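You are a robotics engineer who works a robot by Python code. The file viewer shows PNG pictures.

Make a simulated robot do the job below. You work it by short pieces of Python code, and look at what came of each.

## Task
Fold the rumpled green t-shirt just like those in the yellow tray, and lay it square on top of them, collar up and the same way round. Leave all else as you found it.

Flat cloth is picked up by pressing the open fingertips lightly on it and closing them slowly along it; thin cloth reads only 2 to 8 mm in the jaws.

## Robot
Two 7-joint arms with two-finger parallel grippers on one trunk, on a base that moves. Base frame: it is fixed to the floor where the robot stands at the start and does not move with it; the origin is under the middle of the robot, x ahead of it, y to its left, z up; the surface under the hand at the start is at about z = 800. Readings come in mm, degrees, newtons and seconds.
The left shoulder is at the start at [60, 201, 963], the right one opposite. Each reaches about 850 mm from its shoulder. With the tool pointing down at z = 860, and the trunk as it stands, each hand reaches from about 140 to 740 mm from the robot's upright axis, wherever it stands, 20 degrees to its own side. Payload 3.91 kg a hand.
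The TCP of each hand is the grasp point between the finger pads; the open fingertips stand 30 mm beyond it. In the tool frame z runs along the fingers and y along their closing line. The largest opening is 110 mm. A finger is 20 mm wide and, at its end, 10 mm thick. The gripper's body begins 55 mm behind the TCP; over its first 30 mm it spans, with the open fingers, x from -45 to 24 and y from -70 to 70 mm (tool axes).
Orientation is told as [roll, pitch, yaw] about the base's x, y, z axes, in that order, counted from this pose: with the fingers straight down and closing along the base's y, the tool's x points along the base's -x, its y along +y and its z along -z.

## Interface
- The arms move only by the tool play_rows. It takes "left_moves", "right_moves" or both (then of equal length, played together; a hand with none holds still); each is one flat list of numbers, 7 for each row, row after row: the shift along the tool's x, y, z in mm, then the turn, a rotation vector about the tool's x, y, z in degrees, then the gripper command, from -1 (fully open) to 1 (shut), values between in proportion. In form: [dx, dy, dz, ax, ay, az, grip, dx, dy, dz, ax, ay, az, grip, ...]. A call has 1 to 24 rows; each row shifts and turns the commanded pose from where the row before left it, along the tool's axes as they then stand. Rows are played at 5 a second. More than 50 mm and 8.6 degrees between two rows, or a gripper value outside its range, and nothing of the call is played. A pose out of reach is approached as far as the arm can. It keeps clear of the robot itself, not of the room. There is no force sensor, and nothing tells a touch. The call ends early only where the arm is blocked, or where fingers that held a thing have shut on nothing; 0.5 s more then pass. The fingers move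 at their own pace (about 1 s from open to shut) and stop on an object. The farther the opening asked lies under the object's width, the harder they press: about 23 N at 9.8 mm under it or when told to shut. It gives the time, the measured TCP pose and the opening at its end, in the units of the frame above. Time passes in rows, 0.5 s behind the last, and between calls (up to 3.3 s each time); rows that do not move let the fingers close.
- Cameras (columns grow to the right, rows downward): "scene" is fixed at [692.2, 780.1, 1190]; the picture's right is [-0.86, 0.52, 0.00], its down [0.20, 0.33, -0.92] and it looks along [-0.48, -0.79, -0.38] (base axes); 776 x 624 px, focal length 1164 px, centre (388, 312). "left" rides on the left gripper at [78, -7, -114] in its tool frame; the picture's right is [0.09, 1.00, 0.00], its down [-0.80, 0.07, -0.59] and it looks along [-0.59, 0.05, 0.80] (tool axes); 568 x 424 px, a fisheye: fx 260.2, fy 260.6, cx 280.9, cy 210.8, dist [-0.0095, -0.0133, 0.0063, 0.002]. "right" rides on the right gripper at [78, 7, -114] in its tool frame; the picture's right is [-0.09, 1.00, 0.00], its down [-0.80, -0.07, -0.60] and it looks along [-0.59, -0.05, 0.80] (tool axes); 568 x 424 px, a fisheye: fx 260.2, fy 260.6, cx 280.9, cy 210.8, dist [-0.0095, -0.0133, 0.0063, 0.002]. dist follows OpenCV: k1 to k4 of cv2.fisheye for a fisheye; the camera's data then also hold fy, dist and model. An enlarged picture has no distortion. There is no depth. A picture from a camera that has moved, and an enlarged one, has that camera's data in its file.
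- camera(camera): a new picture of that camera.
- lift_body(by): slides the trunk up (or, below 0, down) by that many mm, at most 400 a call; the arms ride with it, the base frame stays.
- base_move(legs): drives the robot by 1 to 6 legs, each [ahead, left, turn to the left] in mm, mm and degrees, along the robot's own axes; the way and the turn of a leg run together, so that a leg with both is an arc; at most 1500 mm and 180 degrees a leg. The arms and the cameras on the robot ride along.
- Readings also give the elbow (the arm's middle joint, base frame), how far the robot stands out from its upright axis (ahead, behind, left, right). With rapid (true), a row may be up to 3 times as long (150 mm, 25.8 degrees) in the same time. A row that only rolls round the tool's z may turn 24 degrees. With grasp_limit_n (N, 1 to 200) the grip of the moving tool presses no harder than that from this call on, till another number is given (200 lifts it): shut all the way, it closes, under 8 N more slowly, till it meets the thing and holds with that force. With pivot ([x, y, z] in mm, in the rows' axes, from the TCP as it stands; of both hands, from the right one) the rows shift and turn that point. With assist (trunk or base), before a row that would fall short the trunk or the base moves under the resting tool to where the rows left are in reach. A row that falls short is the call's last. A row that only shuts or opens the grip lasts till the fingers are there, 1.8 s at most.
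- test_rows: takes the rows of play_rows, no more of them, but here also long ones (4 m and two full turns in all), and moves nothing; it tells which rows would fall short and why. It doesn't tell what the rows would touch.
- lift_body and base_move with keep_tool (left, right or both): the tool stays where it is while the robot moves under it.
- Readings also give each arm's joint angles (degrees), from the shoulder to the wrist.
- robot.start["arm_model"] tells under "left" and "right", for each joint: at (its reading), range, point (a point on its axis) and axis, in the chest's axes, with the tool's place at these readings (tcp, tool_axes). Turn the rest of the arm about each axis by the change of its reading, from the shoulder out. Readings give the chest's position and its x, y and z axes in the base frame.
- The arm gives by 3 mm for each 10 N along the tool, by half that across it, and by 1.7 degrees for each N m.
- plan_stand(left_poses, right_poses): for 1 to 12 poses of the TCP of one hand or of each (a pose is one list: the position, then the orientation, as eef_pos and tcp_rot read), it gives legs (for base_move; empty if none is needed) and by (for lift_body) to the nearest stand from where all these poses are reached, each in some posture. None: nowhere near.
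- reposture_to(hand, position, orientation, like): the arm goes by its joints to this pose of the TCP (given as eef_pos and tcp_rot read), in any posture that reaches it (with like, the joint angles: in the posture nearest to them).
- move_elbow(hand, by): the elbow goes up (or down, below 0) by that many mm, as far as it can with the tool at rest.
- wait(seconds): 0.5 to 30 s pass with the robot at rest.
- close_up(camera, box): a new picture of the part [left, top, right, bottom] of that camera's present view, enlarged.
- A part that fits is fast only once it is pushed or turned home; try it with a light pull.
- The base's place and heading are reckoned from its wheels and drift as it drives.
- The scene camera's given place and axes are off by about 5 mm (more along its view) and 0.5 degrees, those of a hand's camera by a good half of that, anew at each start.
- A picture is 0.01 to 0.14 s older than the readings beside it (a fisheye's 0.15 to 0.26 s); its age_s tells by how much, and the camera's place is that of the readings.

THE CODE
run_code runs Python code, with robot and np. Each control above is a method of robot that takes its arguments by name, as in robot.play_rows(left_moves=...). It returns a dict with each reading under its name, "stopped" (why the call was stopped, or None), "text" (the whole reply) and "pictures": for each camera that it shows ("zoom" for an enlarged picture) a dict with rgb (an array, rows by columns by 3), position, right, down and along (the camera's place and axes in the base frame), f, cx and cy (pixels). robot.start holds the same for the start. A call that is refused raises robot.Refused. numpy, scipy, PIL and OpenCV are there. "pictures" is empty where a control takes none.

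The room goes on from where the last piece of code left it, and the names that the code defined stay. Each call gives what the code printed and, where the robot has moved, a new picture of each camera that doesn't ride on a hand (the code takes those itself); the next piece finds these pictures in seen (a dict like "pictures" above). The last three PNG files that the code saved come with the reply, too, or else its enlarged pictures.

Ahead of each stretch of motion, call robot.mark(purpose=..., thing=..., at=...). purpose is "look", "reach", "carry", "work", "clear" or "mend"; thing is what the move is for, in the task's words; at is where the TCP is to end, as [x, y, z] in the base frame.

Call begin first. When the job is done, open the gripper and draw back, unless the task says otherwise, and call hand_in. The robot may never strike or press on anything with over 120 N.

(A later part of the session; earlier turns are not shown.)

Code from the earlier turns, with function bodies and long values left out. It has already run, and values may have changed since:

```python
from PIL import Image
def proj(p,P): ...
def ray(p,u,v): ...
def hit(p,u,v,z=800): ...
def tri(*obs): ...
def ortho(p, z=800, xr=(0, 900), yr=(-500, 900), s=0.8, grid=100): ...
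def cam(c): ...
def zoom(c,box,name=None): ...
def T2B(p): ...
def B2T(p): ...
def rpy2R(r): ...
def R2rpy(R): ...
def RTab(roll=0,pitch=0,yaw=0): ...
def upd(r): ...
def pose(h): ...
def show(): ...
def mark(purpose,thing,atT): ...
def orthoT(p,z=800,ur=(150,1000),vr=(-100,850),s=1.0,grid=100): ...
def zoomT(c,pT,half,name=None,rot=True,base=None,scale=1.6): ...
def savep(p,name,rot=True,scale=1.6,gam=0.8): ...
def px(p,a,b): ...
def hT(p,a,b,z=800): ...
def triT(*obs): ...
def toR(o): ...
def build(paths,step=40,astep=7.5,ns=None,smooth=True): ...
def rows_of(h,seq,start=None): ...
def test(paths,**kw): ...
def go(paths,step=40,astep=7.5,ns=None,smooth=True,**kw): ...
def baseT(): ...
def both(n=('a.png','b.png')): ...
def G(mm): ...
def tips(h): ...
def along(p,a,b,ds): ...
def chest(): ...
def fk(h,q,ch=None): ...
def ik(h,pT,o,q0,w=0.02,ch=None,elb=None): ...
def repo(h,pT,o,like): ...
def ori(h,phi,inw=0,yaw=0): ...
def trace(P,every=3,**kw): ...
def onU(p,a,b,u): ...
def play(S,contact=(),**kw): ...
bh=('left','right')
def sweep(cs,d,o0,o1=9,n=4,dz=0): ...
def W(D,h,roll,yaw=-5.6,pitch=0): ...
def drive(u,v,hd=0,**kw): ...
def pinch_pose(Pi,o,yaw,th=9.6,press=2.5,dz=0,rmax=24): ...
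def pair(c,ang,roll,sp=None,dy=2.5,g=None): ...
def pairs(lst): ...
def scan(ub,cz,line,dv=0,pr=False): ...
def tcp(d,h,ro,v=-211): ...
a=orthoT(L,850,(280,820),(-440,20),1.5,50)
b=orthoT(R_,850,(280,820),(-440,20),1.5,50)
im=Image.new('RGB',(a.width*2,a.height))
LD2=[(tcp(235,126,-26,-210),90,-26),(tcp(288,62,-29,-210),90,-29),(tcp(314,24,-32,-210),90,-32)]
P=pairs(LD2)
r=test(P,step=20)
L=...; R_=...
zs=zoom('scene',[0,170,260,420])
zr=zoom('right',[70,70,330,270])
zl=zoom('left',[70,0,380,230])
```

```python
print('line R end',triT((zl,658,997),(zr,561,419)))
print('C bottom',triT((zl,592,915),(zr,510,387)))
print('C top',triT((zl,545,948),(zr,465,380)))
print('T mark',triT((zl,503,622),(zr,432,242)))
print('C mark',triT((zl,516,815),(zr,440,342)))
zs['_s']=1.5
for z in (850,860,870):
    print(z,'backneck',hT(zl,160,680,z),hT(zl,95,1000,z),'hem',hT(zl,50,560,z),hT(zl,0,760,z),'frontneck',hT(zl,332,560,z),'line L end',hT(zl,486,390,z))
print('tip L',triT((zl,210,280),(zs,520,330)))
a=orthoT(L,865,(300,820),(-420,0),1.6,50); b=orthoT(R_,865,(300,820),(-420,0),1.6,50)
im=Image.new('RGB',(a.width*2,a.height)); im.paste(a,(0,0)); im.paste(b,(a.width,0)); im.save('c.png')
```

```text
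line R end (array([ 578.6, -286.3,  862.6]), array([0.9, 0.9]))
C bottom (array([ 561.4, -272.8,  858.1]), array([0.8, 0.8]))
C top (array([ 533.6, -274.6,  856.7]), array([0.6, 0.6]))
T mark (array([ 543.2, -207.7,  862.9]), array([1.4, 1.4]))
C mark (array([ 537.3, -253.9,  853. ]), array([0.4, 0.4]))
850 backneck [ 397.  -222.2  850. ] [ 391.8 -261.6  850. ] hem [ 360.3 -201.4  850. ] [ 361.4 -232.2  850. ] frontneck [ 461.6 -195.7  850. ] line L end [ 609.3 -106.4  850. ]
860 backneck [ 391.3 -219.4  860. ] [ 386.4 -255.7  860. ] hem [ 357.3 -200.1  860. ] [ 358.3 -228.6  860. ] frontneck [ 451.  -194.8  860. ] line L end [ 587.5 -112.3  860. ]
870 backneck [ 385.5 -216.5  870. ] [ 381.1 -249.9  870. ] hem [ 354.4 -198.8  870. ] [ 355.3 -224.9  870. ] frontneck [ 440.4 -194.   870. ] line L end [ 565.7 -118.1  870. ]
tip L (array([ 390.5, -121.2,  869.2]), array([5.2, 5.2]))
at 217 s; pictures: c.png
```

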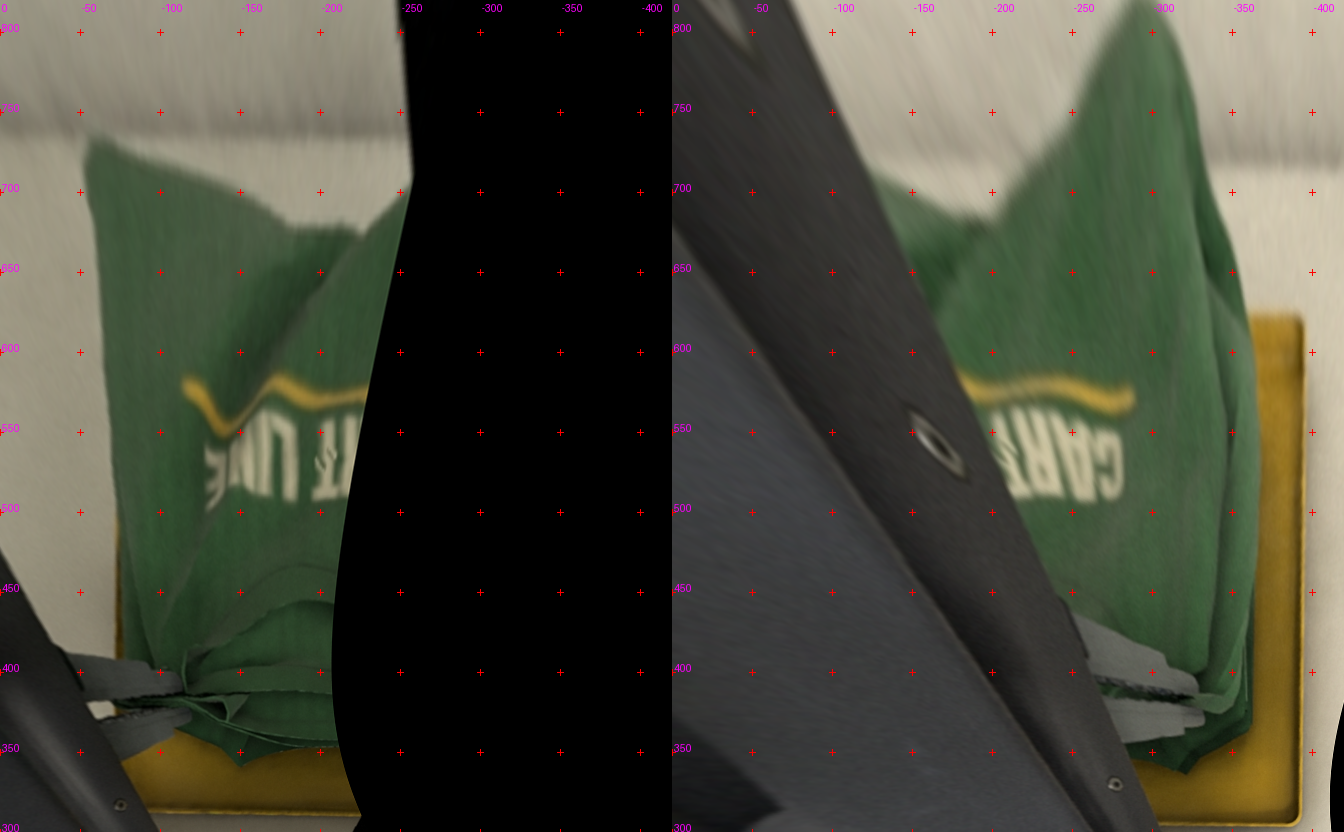

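```python
def hV(p,a,b,v):
    A=hT(p,a,b,800); B=hT(p,a,b,900); t=(v-A[1])/(B[1]-A[1]); return (A+t*(B-A)).round(1)
for nm,(a,b) in {'top shoulder':(680,545),'top hem':(628,582),'top hem low':(634,612),'low shoulder':(638,640),'low hem':(585,680),'low hem bottom':(580,716),'mine bend':(665,510),'mine hem corner':(688,355),'mine shoulder':(600,455)}.items():
    print(nm,[hV(zs,a,b,v) for v in (-66,-74,-82)])
z2=zoom('scene',[90,270,210,390]); savep(z2,'a.png',False,1.5,0.5)
z3=zoom('scene',[0,185,130,300]); savep(z3,'b.png',False,1.5,0.5)
z4=zoom('right',[200,90,330,190]); savep(z4,'c.png',True,1.8,0.6)
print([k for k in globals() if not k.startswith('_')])
```

```text
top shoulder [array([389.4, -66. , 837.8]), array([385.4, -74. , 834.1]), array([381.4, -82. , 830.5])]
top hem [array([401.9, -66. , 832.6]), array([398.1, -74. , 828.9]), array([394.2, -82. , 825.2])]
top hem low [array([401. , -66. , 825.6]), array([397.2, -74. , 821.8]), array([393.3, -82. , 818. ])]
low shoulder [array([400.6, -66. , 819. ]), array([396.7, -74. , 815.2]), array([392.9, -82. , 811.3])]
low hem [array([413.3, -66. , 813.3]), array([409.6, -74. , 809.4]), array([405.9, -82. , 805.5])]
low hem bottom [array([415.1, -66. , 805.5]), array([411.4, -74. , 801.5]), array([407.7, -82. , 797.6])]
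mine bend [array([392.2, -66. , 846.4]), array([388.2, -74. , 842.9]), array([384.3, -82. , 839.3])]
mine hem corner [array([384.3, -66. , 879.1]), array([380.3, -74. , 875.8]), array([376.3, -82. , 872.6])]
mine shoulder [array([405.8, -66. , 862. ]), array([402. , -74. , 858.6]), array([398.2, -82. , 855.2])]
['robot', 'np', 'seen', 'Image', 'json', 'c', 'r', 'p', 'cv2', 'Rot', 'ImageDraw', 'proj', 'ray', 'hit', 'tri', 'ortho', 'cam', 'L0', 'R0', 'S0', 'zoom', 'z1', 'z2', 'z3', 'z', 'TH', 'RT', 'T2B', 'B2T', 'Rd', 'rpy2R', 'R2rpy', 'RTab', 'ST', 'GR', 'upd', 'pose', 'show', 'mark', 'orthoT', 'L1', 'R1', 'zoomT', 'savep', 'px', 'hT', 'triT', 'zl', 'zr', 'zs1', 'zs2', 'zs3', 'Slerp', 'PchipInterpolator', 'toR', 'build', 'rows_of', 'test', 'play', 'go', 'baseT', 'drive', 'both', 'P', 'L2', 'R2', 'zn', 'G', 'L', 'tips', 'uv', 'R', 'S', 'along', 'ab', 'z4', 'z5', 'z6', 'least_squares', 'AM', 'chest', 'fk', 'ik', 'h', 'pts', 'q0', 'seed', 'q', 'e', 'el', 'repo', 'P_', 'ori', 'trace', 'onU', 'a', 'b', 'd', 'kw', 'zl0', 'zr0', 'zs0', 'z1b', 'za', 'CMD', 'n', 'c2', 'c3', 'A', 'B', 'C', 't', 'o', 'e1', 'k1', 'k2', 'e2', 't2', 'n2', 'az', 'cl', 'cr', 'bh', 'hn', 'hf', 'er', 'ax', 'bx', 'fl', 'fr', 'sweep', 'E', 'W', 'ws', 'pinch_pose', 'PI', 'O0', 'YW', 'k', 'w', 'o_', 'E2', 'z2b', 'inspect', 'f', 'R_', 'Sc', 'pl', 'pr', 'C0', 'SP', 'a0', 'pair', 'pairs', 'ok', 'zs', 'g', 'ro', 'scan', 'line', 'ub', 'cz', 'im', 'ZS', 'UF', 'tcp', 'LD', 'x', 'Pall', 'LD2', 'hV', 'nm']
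at 217 s; pictures: a.png, b.png, c.png
```

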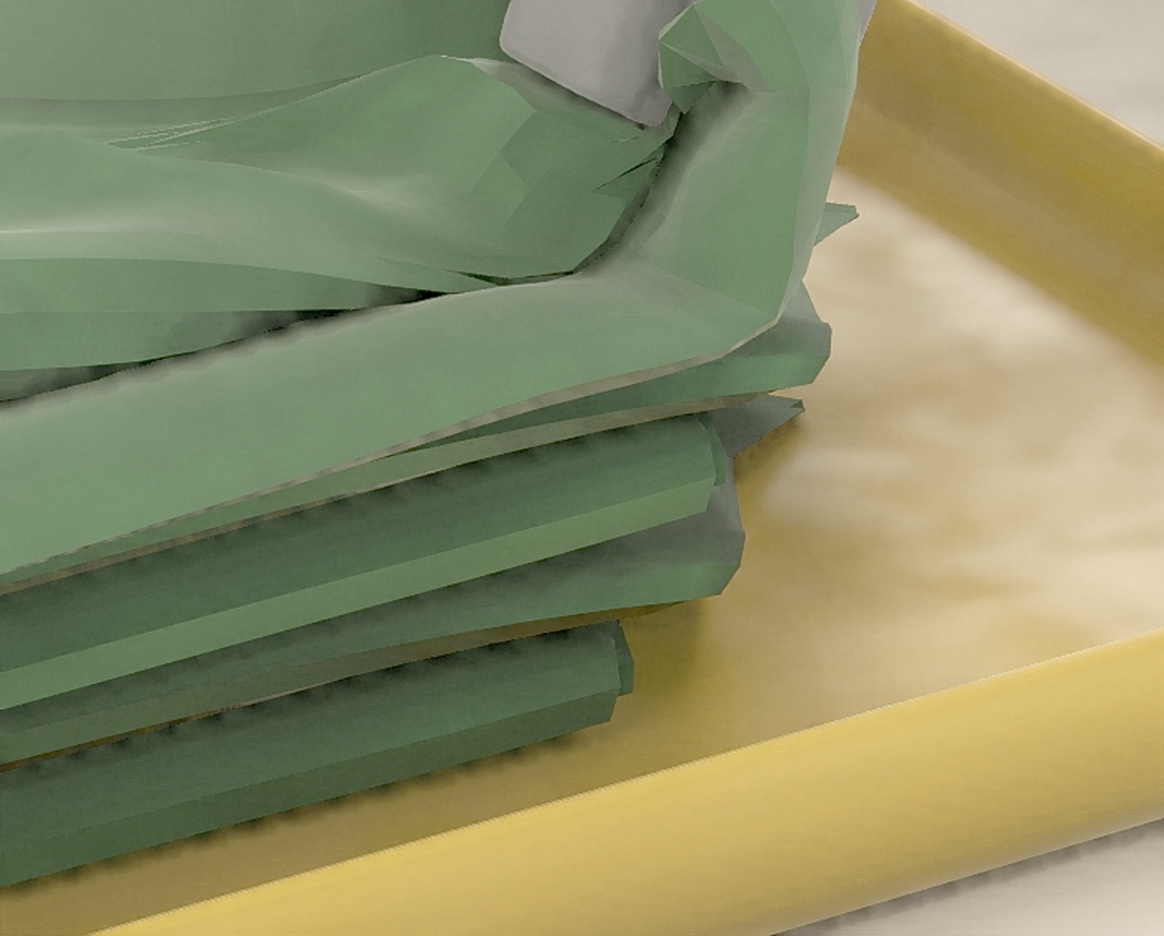

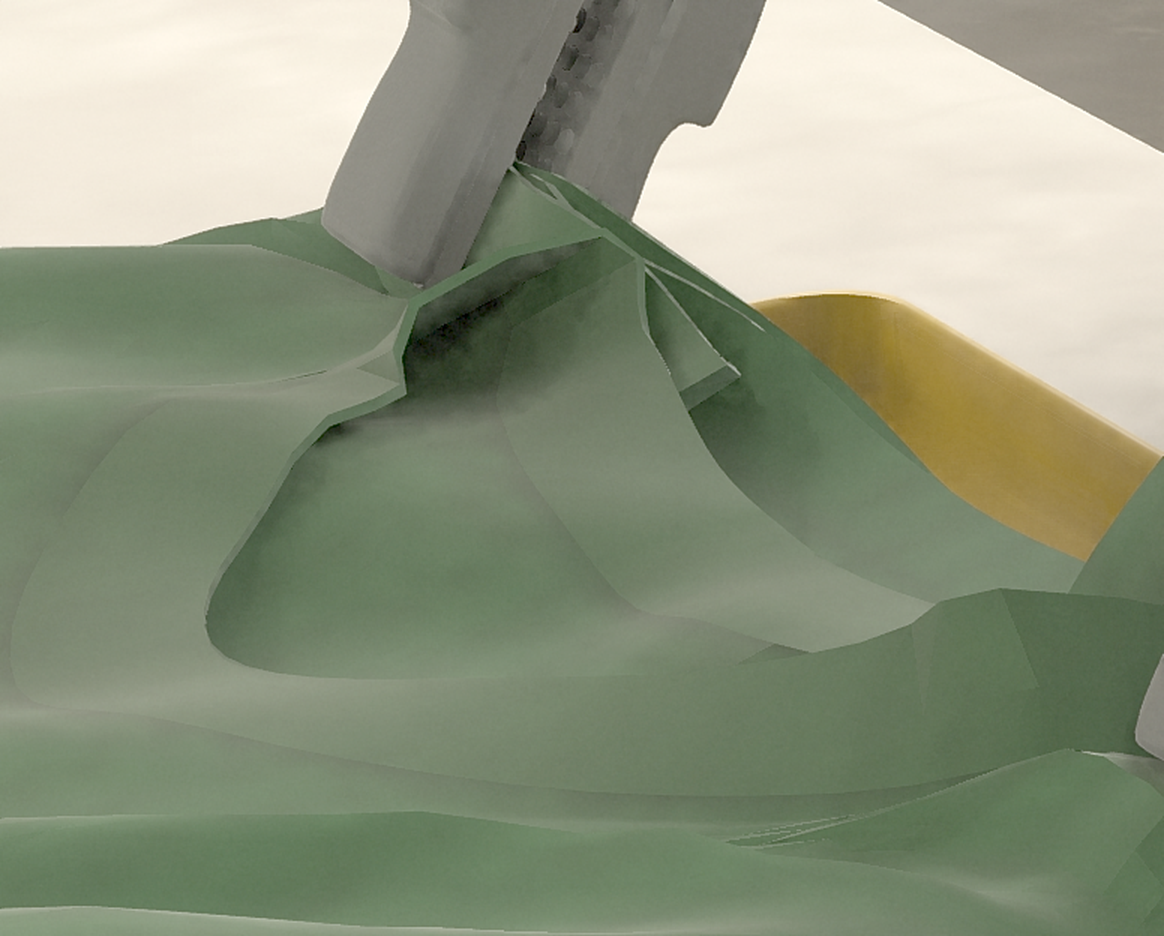

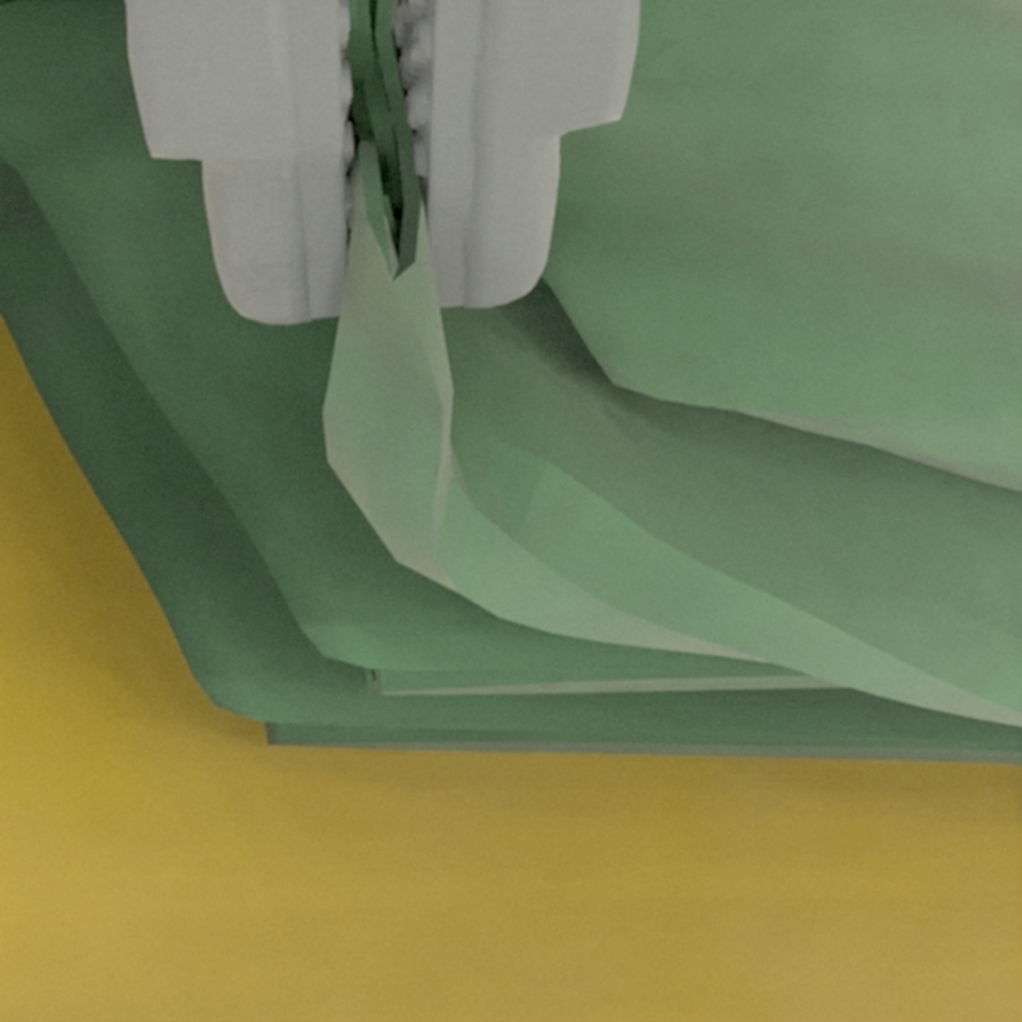

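```python
PU=[(tcp(293,23,-37,-210),90,-37),(tcp(272,22,-40,-210),90,-40)]
P=pairs(PU); r=test(P,step=8)
if 'every row' in r['text']:
    mark('mend','folded green t-shirt',PU[-1][0])
    ok=go(P,step=8,astep=3,contact=bh); show()
    L,R_=both()
```

```text
6 rows; every row is in reach
left T [ 409.4 -103.   879.3] rpyT [-39.7   0.3  92.3] open 6.3 J [-64.7, 78.6, -42.5, 138.7, 3.4, -41.5, 139.9] elbT [ 237. -265. 1303.]
right T [ 410.8 -315.7  879.3] rpyT [-39.7   0.   87.5] open 4.8 J [-23.8, 60.7, -5.3, 138.4, -148.0, 56.7, 80.7] elbT [ 365. -355. 1334.]
baseT [  37.8 -204.4] 5.9 chest z 1137.5 out [400.0, 290.0, 300.0, 290.0] t 219.0 stopped None
at 219 s; pictures: scene, a.png, b.png
```

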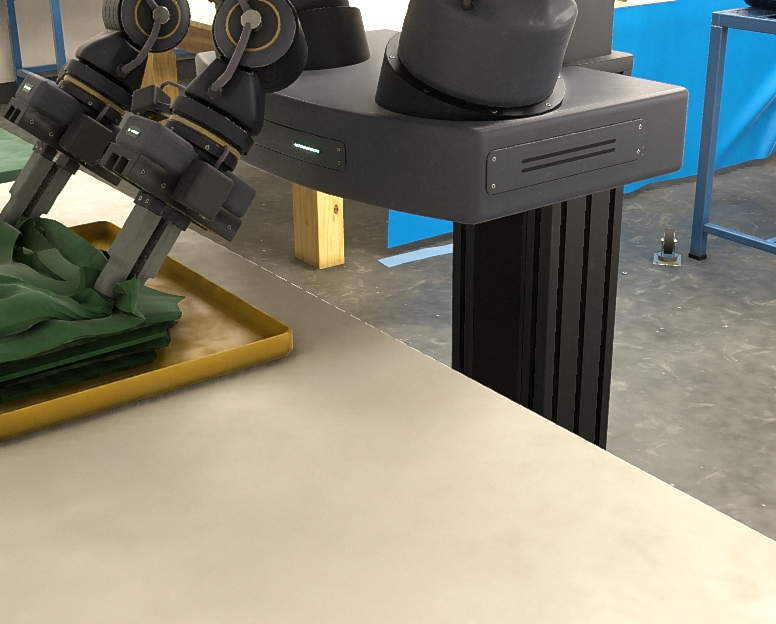

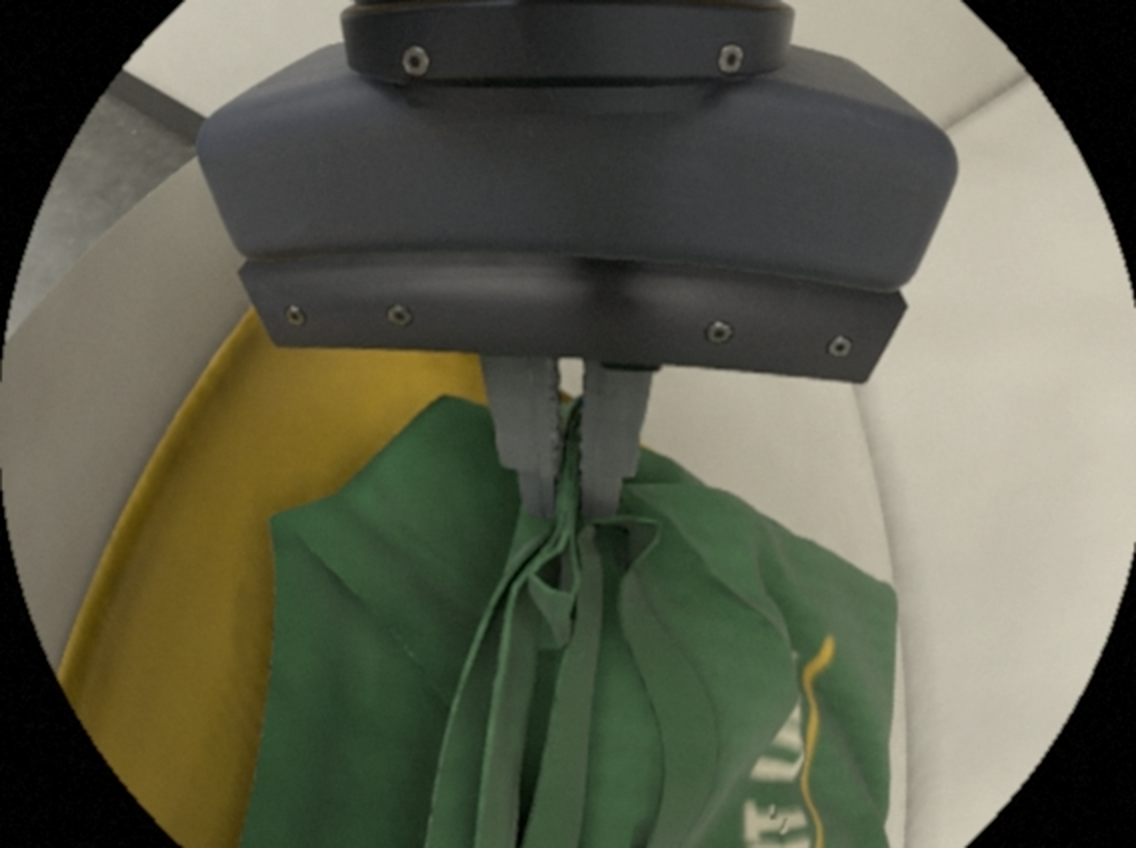

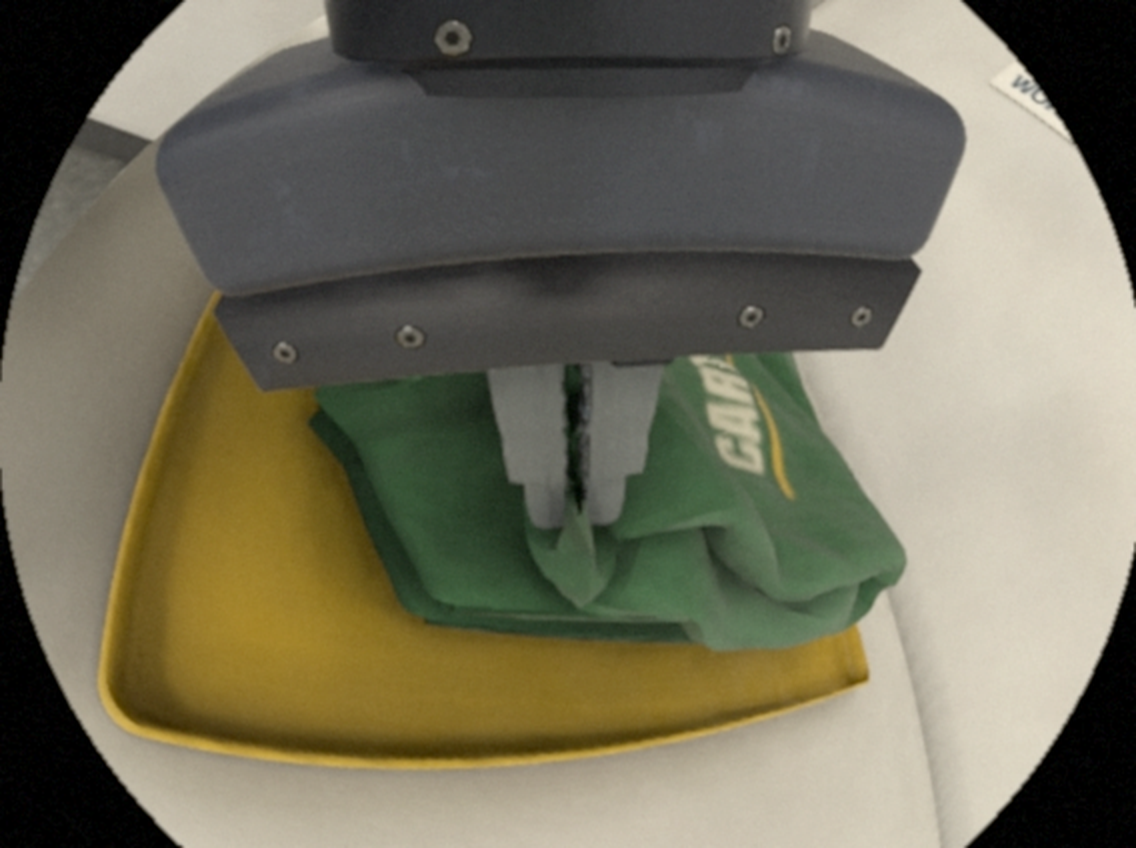

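```python
zs=zoom('scene',[0,190,200,400]); savep(zs,'a.png',False,1.5,0.55)
zr=zoom('right',[190,90,330,190]); savep(zr,'b.png',True,1.8,0.6)
zl=zoom('left',[200,70,330,190]); savep(zl,'c.png',True,1.8,0.6)
print('line R end now',hT(R_,793,497,862))
```

```text
line R end now [ 588. -286.  862.]
at 219 s; pictures: a.png, b.png, c.png
```

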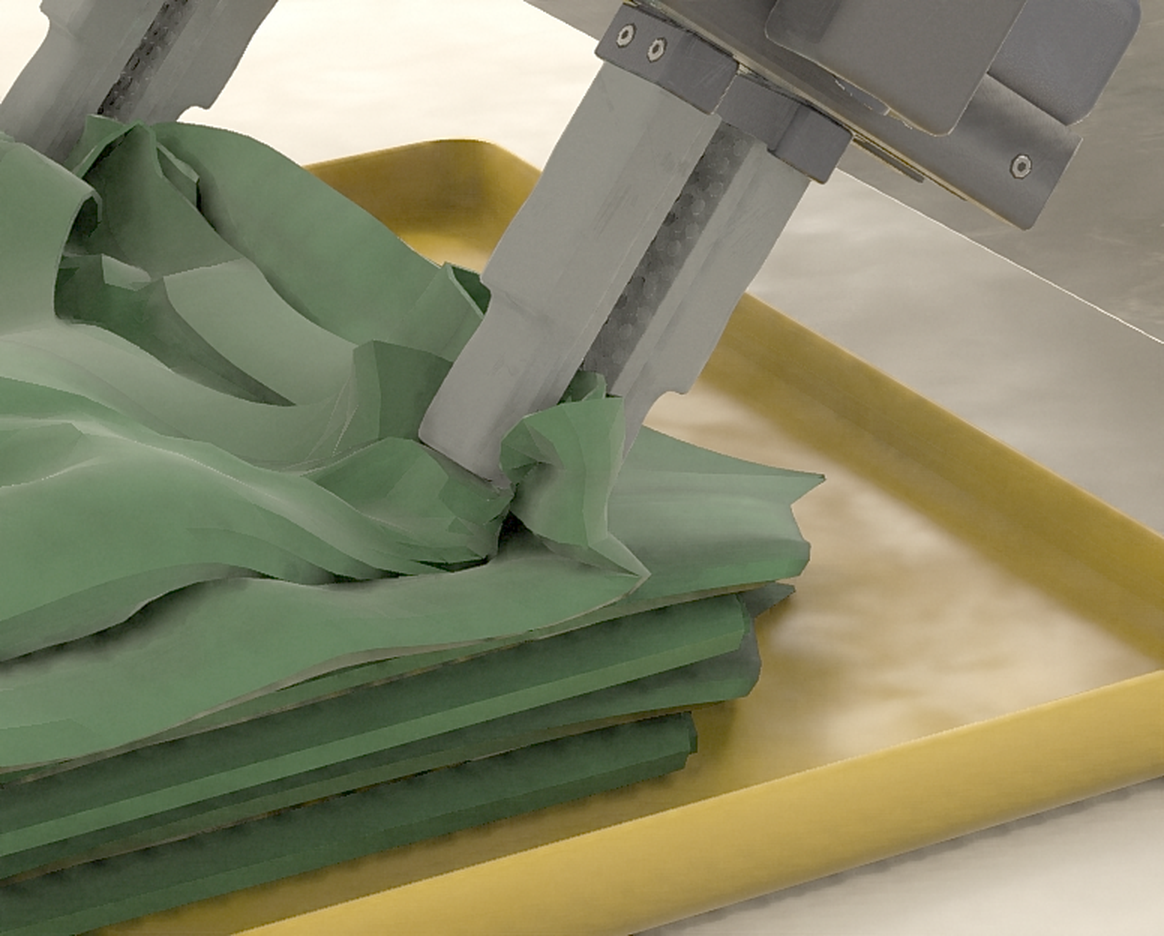

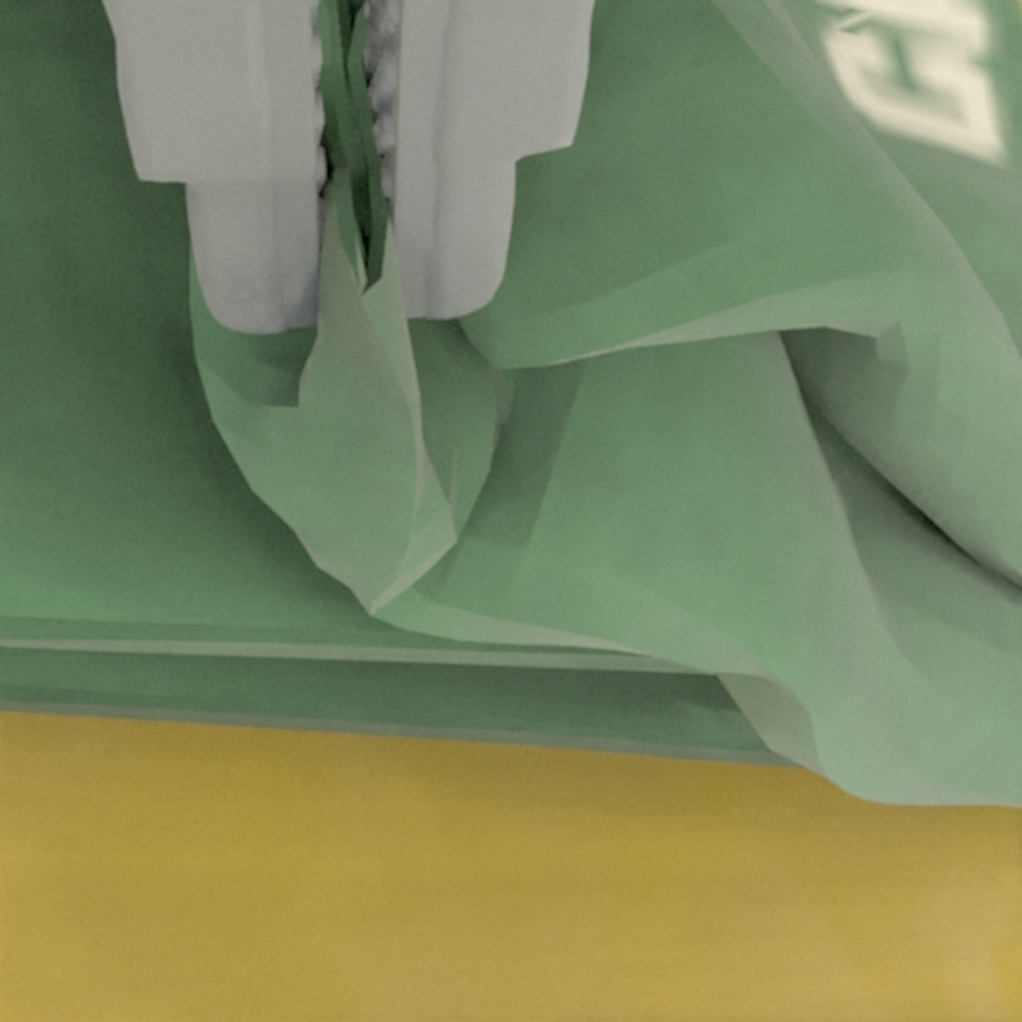

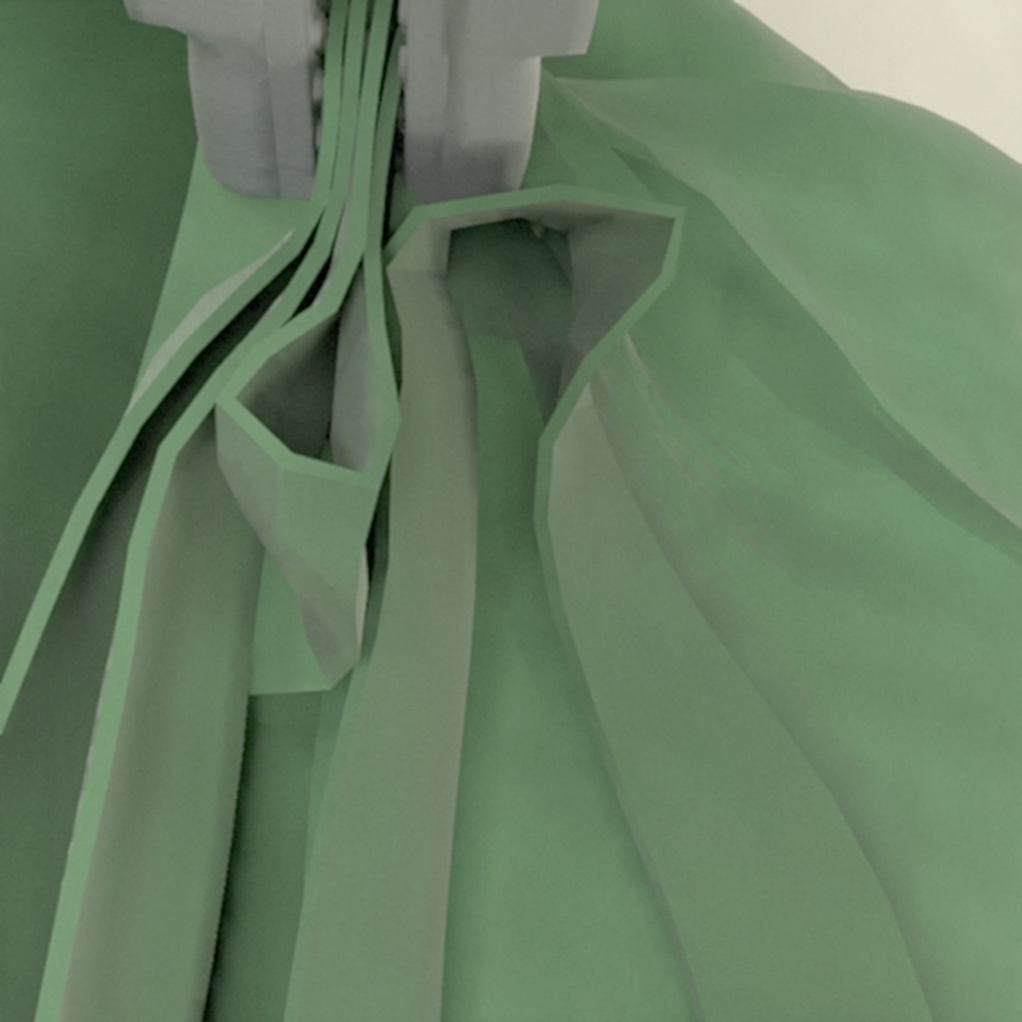

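```python
UP=[(tcp(262,75,-33,-210),90,-33),(tcp(215,150,-28,-210),90,-28),(tcp(140,225,-25,-211),89,-25),(tcp(55,292,-24,-211),86,-24),(tcp(-5,330,-24,-212),84,-24),(tcp(-22,338,-25,-212),83,-25)]
P=pairs(UP); trace(P,every=4,step=25); r=test(P,step=25)
if 'every row' in r['text']:
    mark('mend','folded green t-shirt',UP[-1][0])
    ok=go(P,step=[20,26,28,26,18,8],astep=4,contact=bh); show()
    L,R_=both()
```

```text
left
   [ 434. -104.  952.] [-64  53 -49 135 -12 -14 134] 0.0 [ 214. -166. 1412.]
   [ 488. -104. 1026.] [-58  36 -45 121 -17  13 127] 0.0 [ 202.  -74. 1452.]
   [ 552. -105. 1085.] [-48  33 -37 103 -14  31 117] 0.0 [ 219.  -41. 1451.]
   [ 624. -105. 1139.] [-39  37 -31  82  -9  46 106] 0.0 [ 255.  -36. 1435.]
   [ 707. -107. 1190.] [-29  48 -26  51  -4  64  98] 0.0 [ 317.  -45. 1391.]
   [ 725. -107. 1198.] [-26  51 -25  44  -3  66  96] 0.0 [ 331.  -47. 1377.]
right
   [ 434. -316.  952.] [ -35   40  -15  135 -126   26   56] 0.0 [ 271. -386. 1425.]
   [ 488. -316. 1026.] [-29  28  -9 121 -66  26 -11] 0.0 [ 235. -440. 1444.]
   [ 548. -317. 1085.] [-20  28   1 104 -47  40 -36] 0.0 [ 245. -462. 1436.]
   [ 611. -317. 1139.] [-18  33   4  84 -40  53 -46] 0.0 [ 271. -456. 1423.]
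   [ 685. -317. 1190.] [-17  44   6  57 -36  68 -55] 0.0 [ 317. -431. 1391.]
   [ 699. -317. 1198.] [-18  46   5  52 -36  69 -55] 0.0 [ 326. -424. 1384.]
21 rows; every row is in reach
left T [ 725.3 -104.6 1197.7] rpyT [-24.9   0.3  85.6] open 6.1 J [-26.7, 50.3, -24.4, 44.9, -3.5, 66.0, 96.1] elbT [ 328.  -43. 1380.]
right T [ 698.1 -315.5 1198.5] rpyT [-25.    0.1  80.7] open 4.8 J [-20.6, 44.7, -1.0, 53.4, -31.7, 67.5, -56.7] elbT [ 318. -413. 1392.]
baseT [  37.8 -204.4] 5.9 chest z 1137.2 out [720.0, 290.0, 300.0, 290.0] t 224.7 stopped None
at 225 s; pictures: scene, a.png, b.png
```

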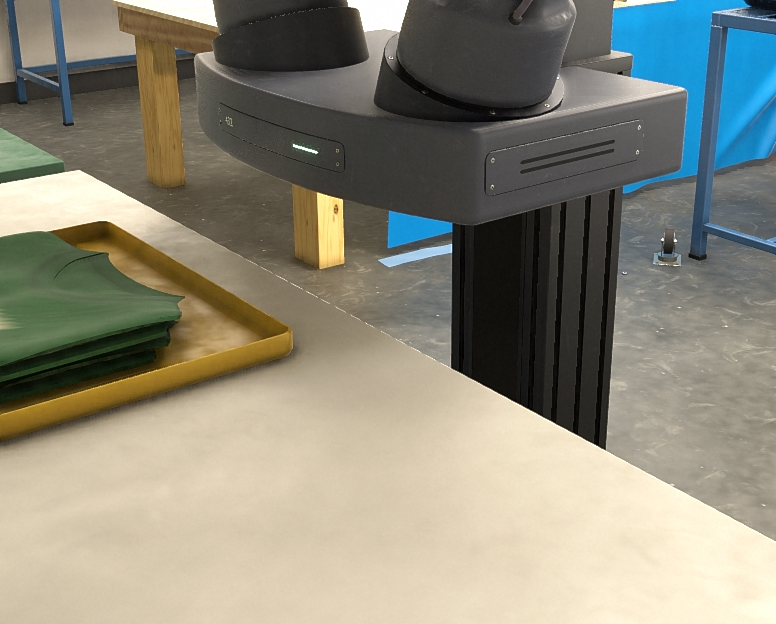

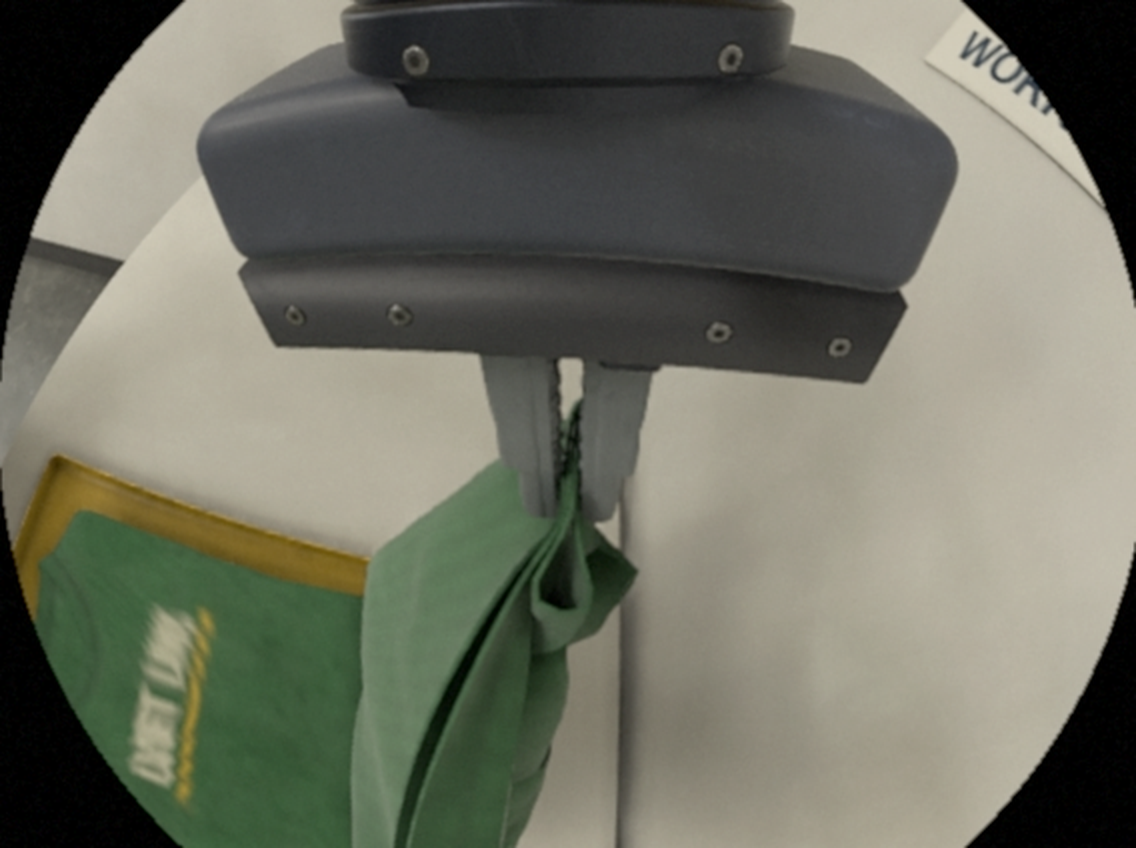

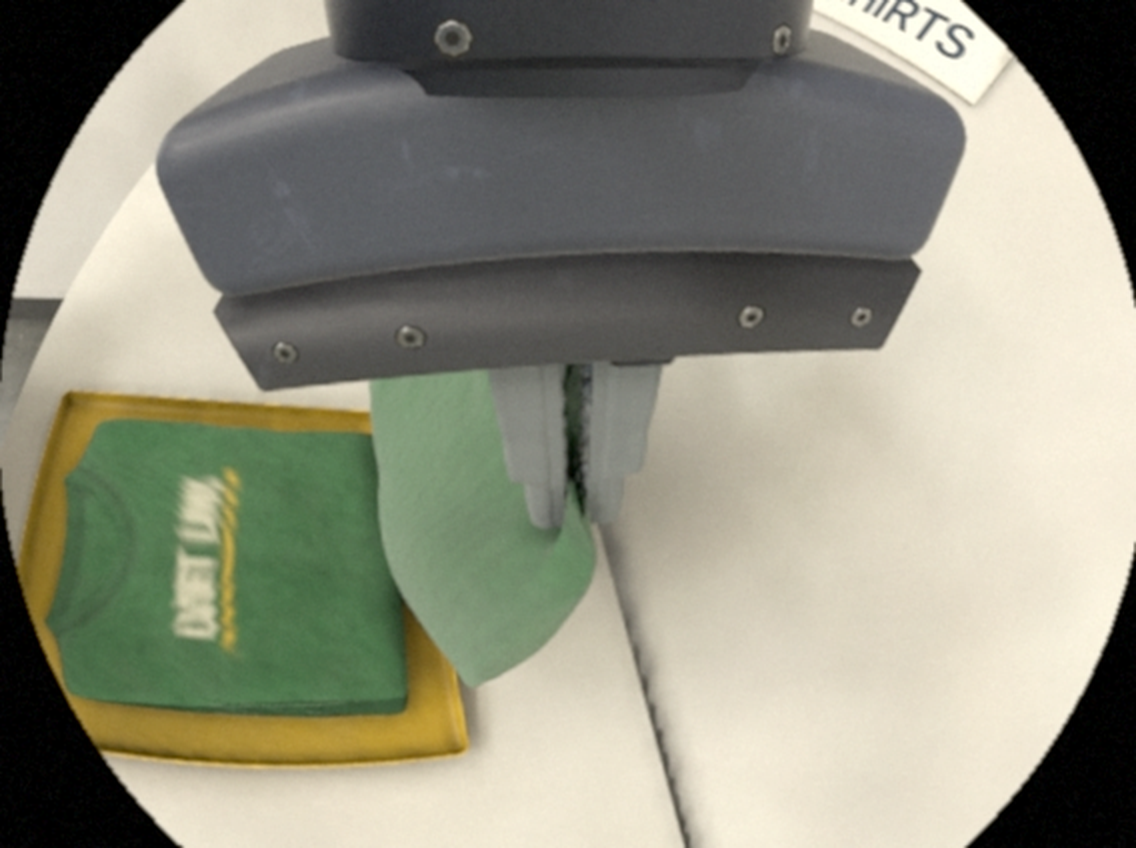

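```python
L=cam('left');R_=cam('right')
zl=zoom('left',[220,0,420,210]); savep(zl,'a.png',True,1.8,0.65)
zr=zoom('right',[230,40,420,250]); savep(zr,'b.png',True,1.8,0.65)
savep(R_,'c.png',True,2); savep(L,'d.png',True,2)
```

```text
at 226 s; pictures: b.png, c.png, d.png
```

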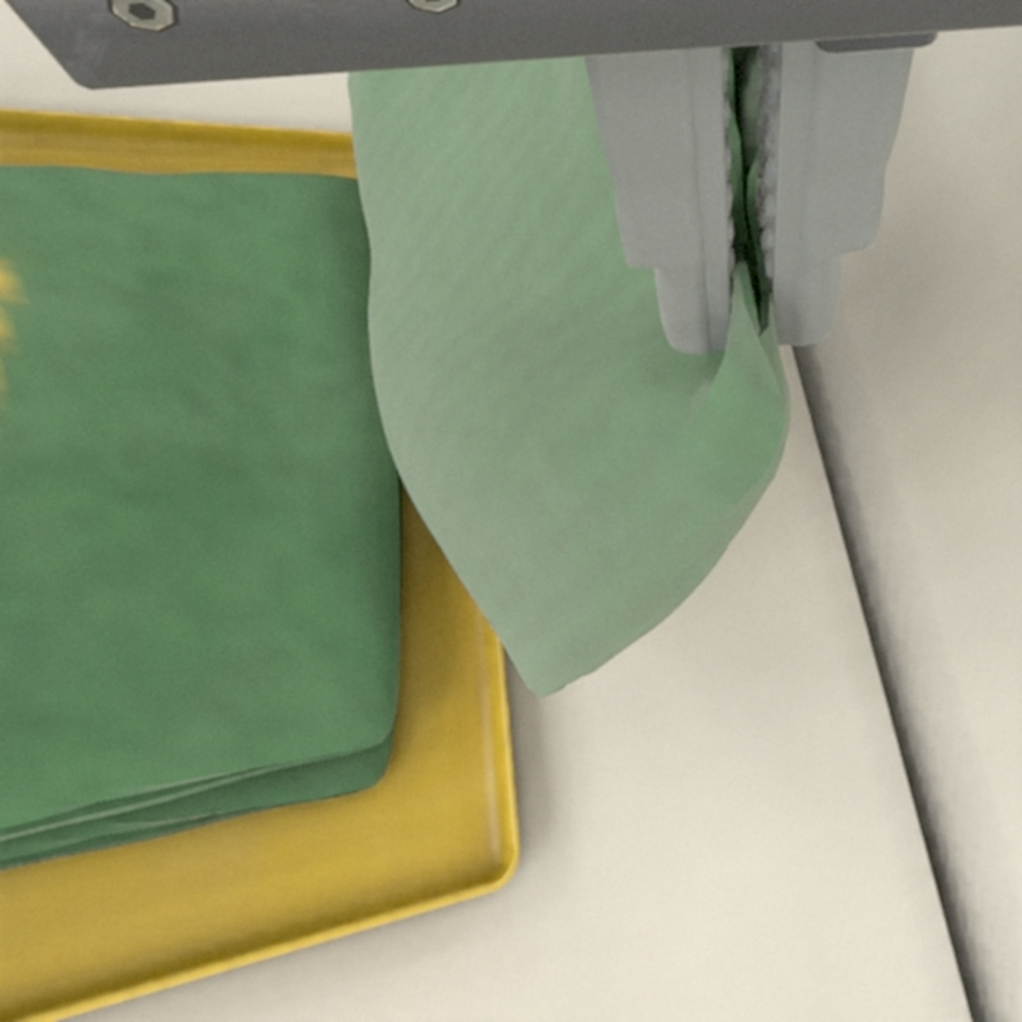

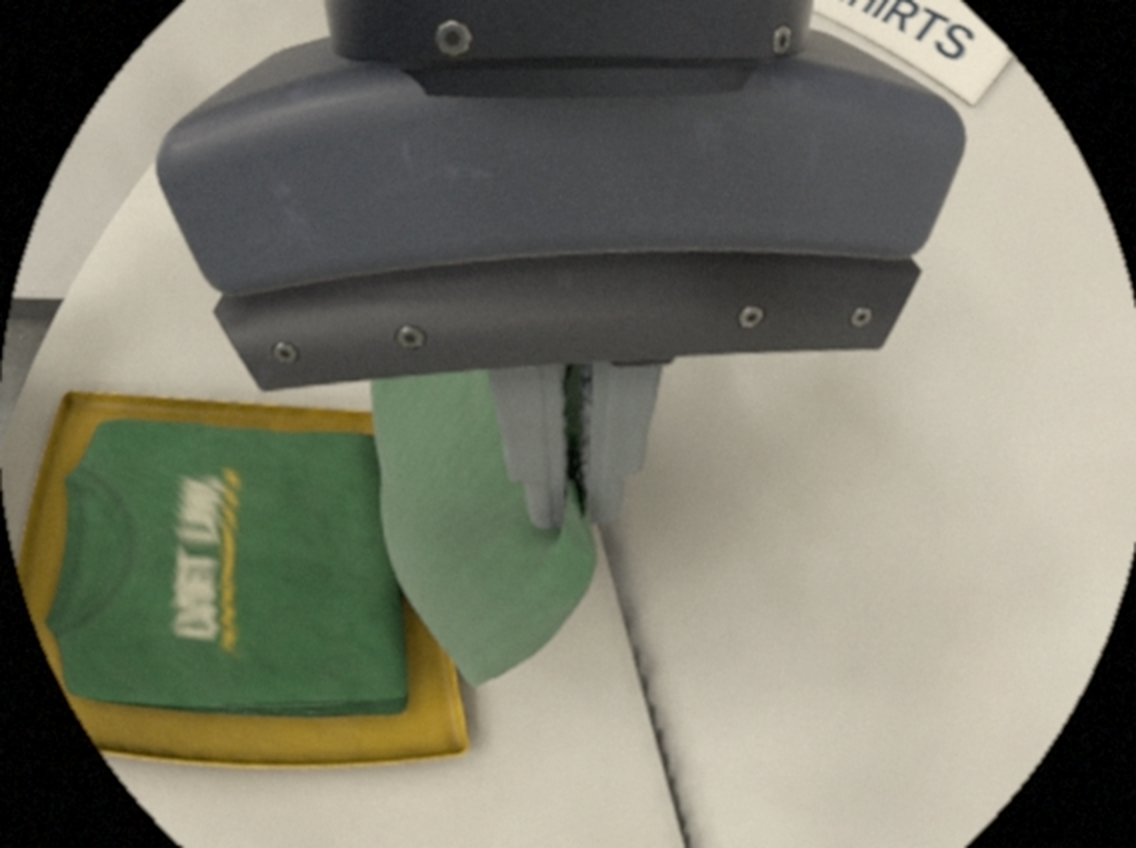

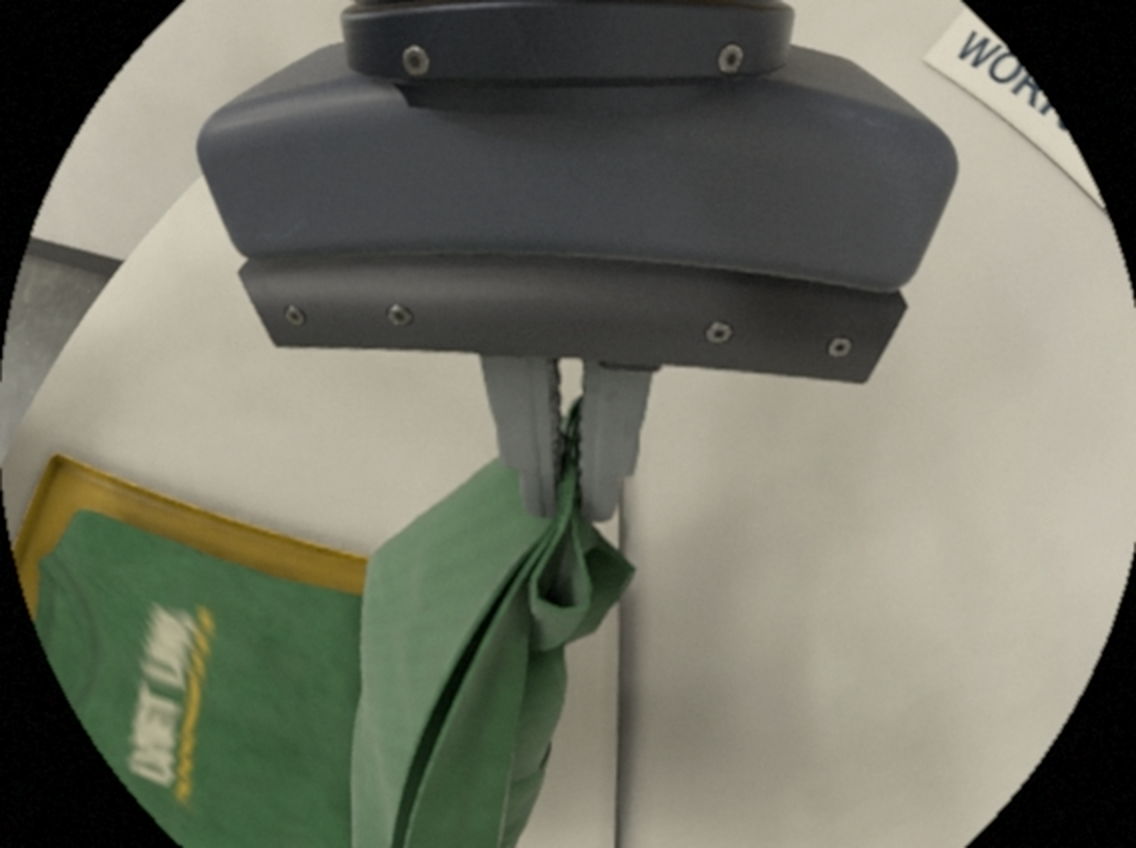

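View a.png

```text
The path a.png is not an absolute path, it should start with `/`. Maybe you meant /a.png?
```

```python
savep(zl,'a.png',True,1.8,0.6)
z3=zoom('left',[235,85,325,185]); savep(z3,'b.png',True,1.6,0.55)
z4=zoom('left',[250,0,350,110]); savep(z4,'c.png',True,1.6,0.55)
import os; print(os.getcwd())
```

```text
/workdir/runs/start0
at 226 s; pictures: a.png, b.png, c.png
```

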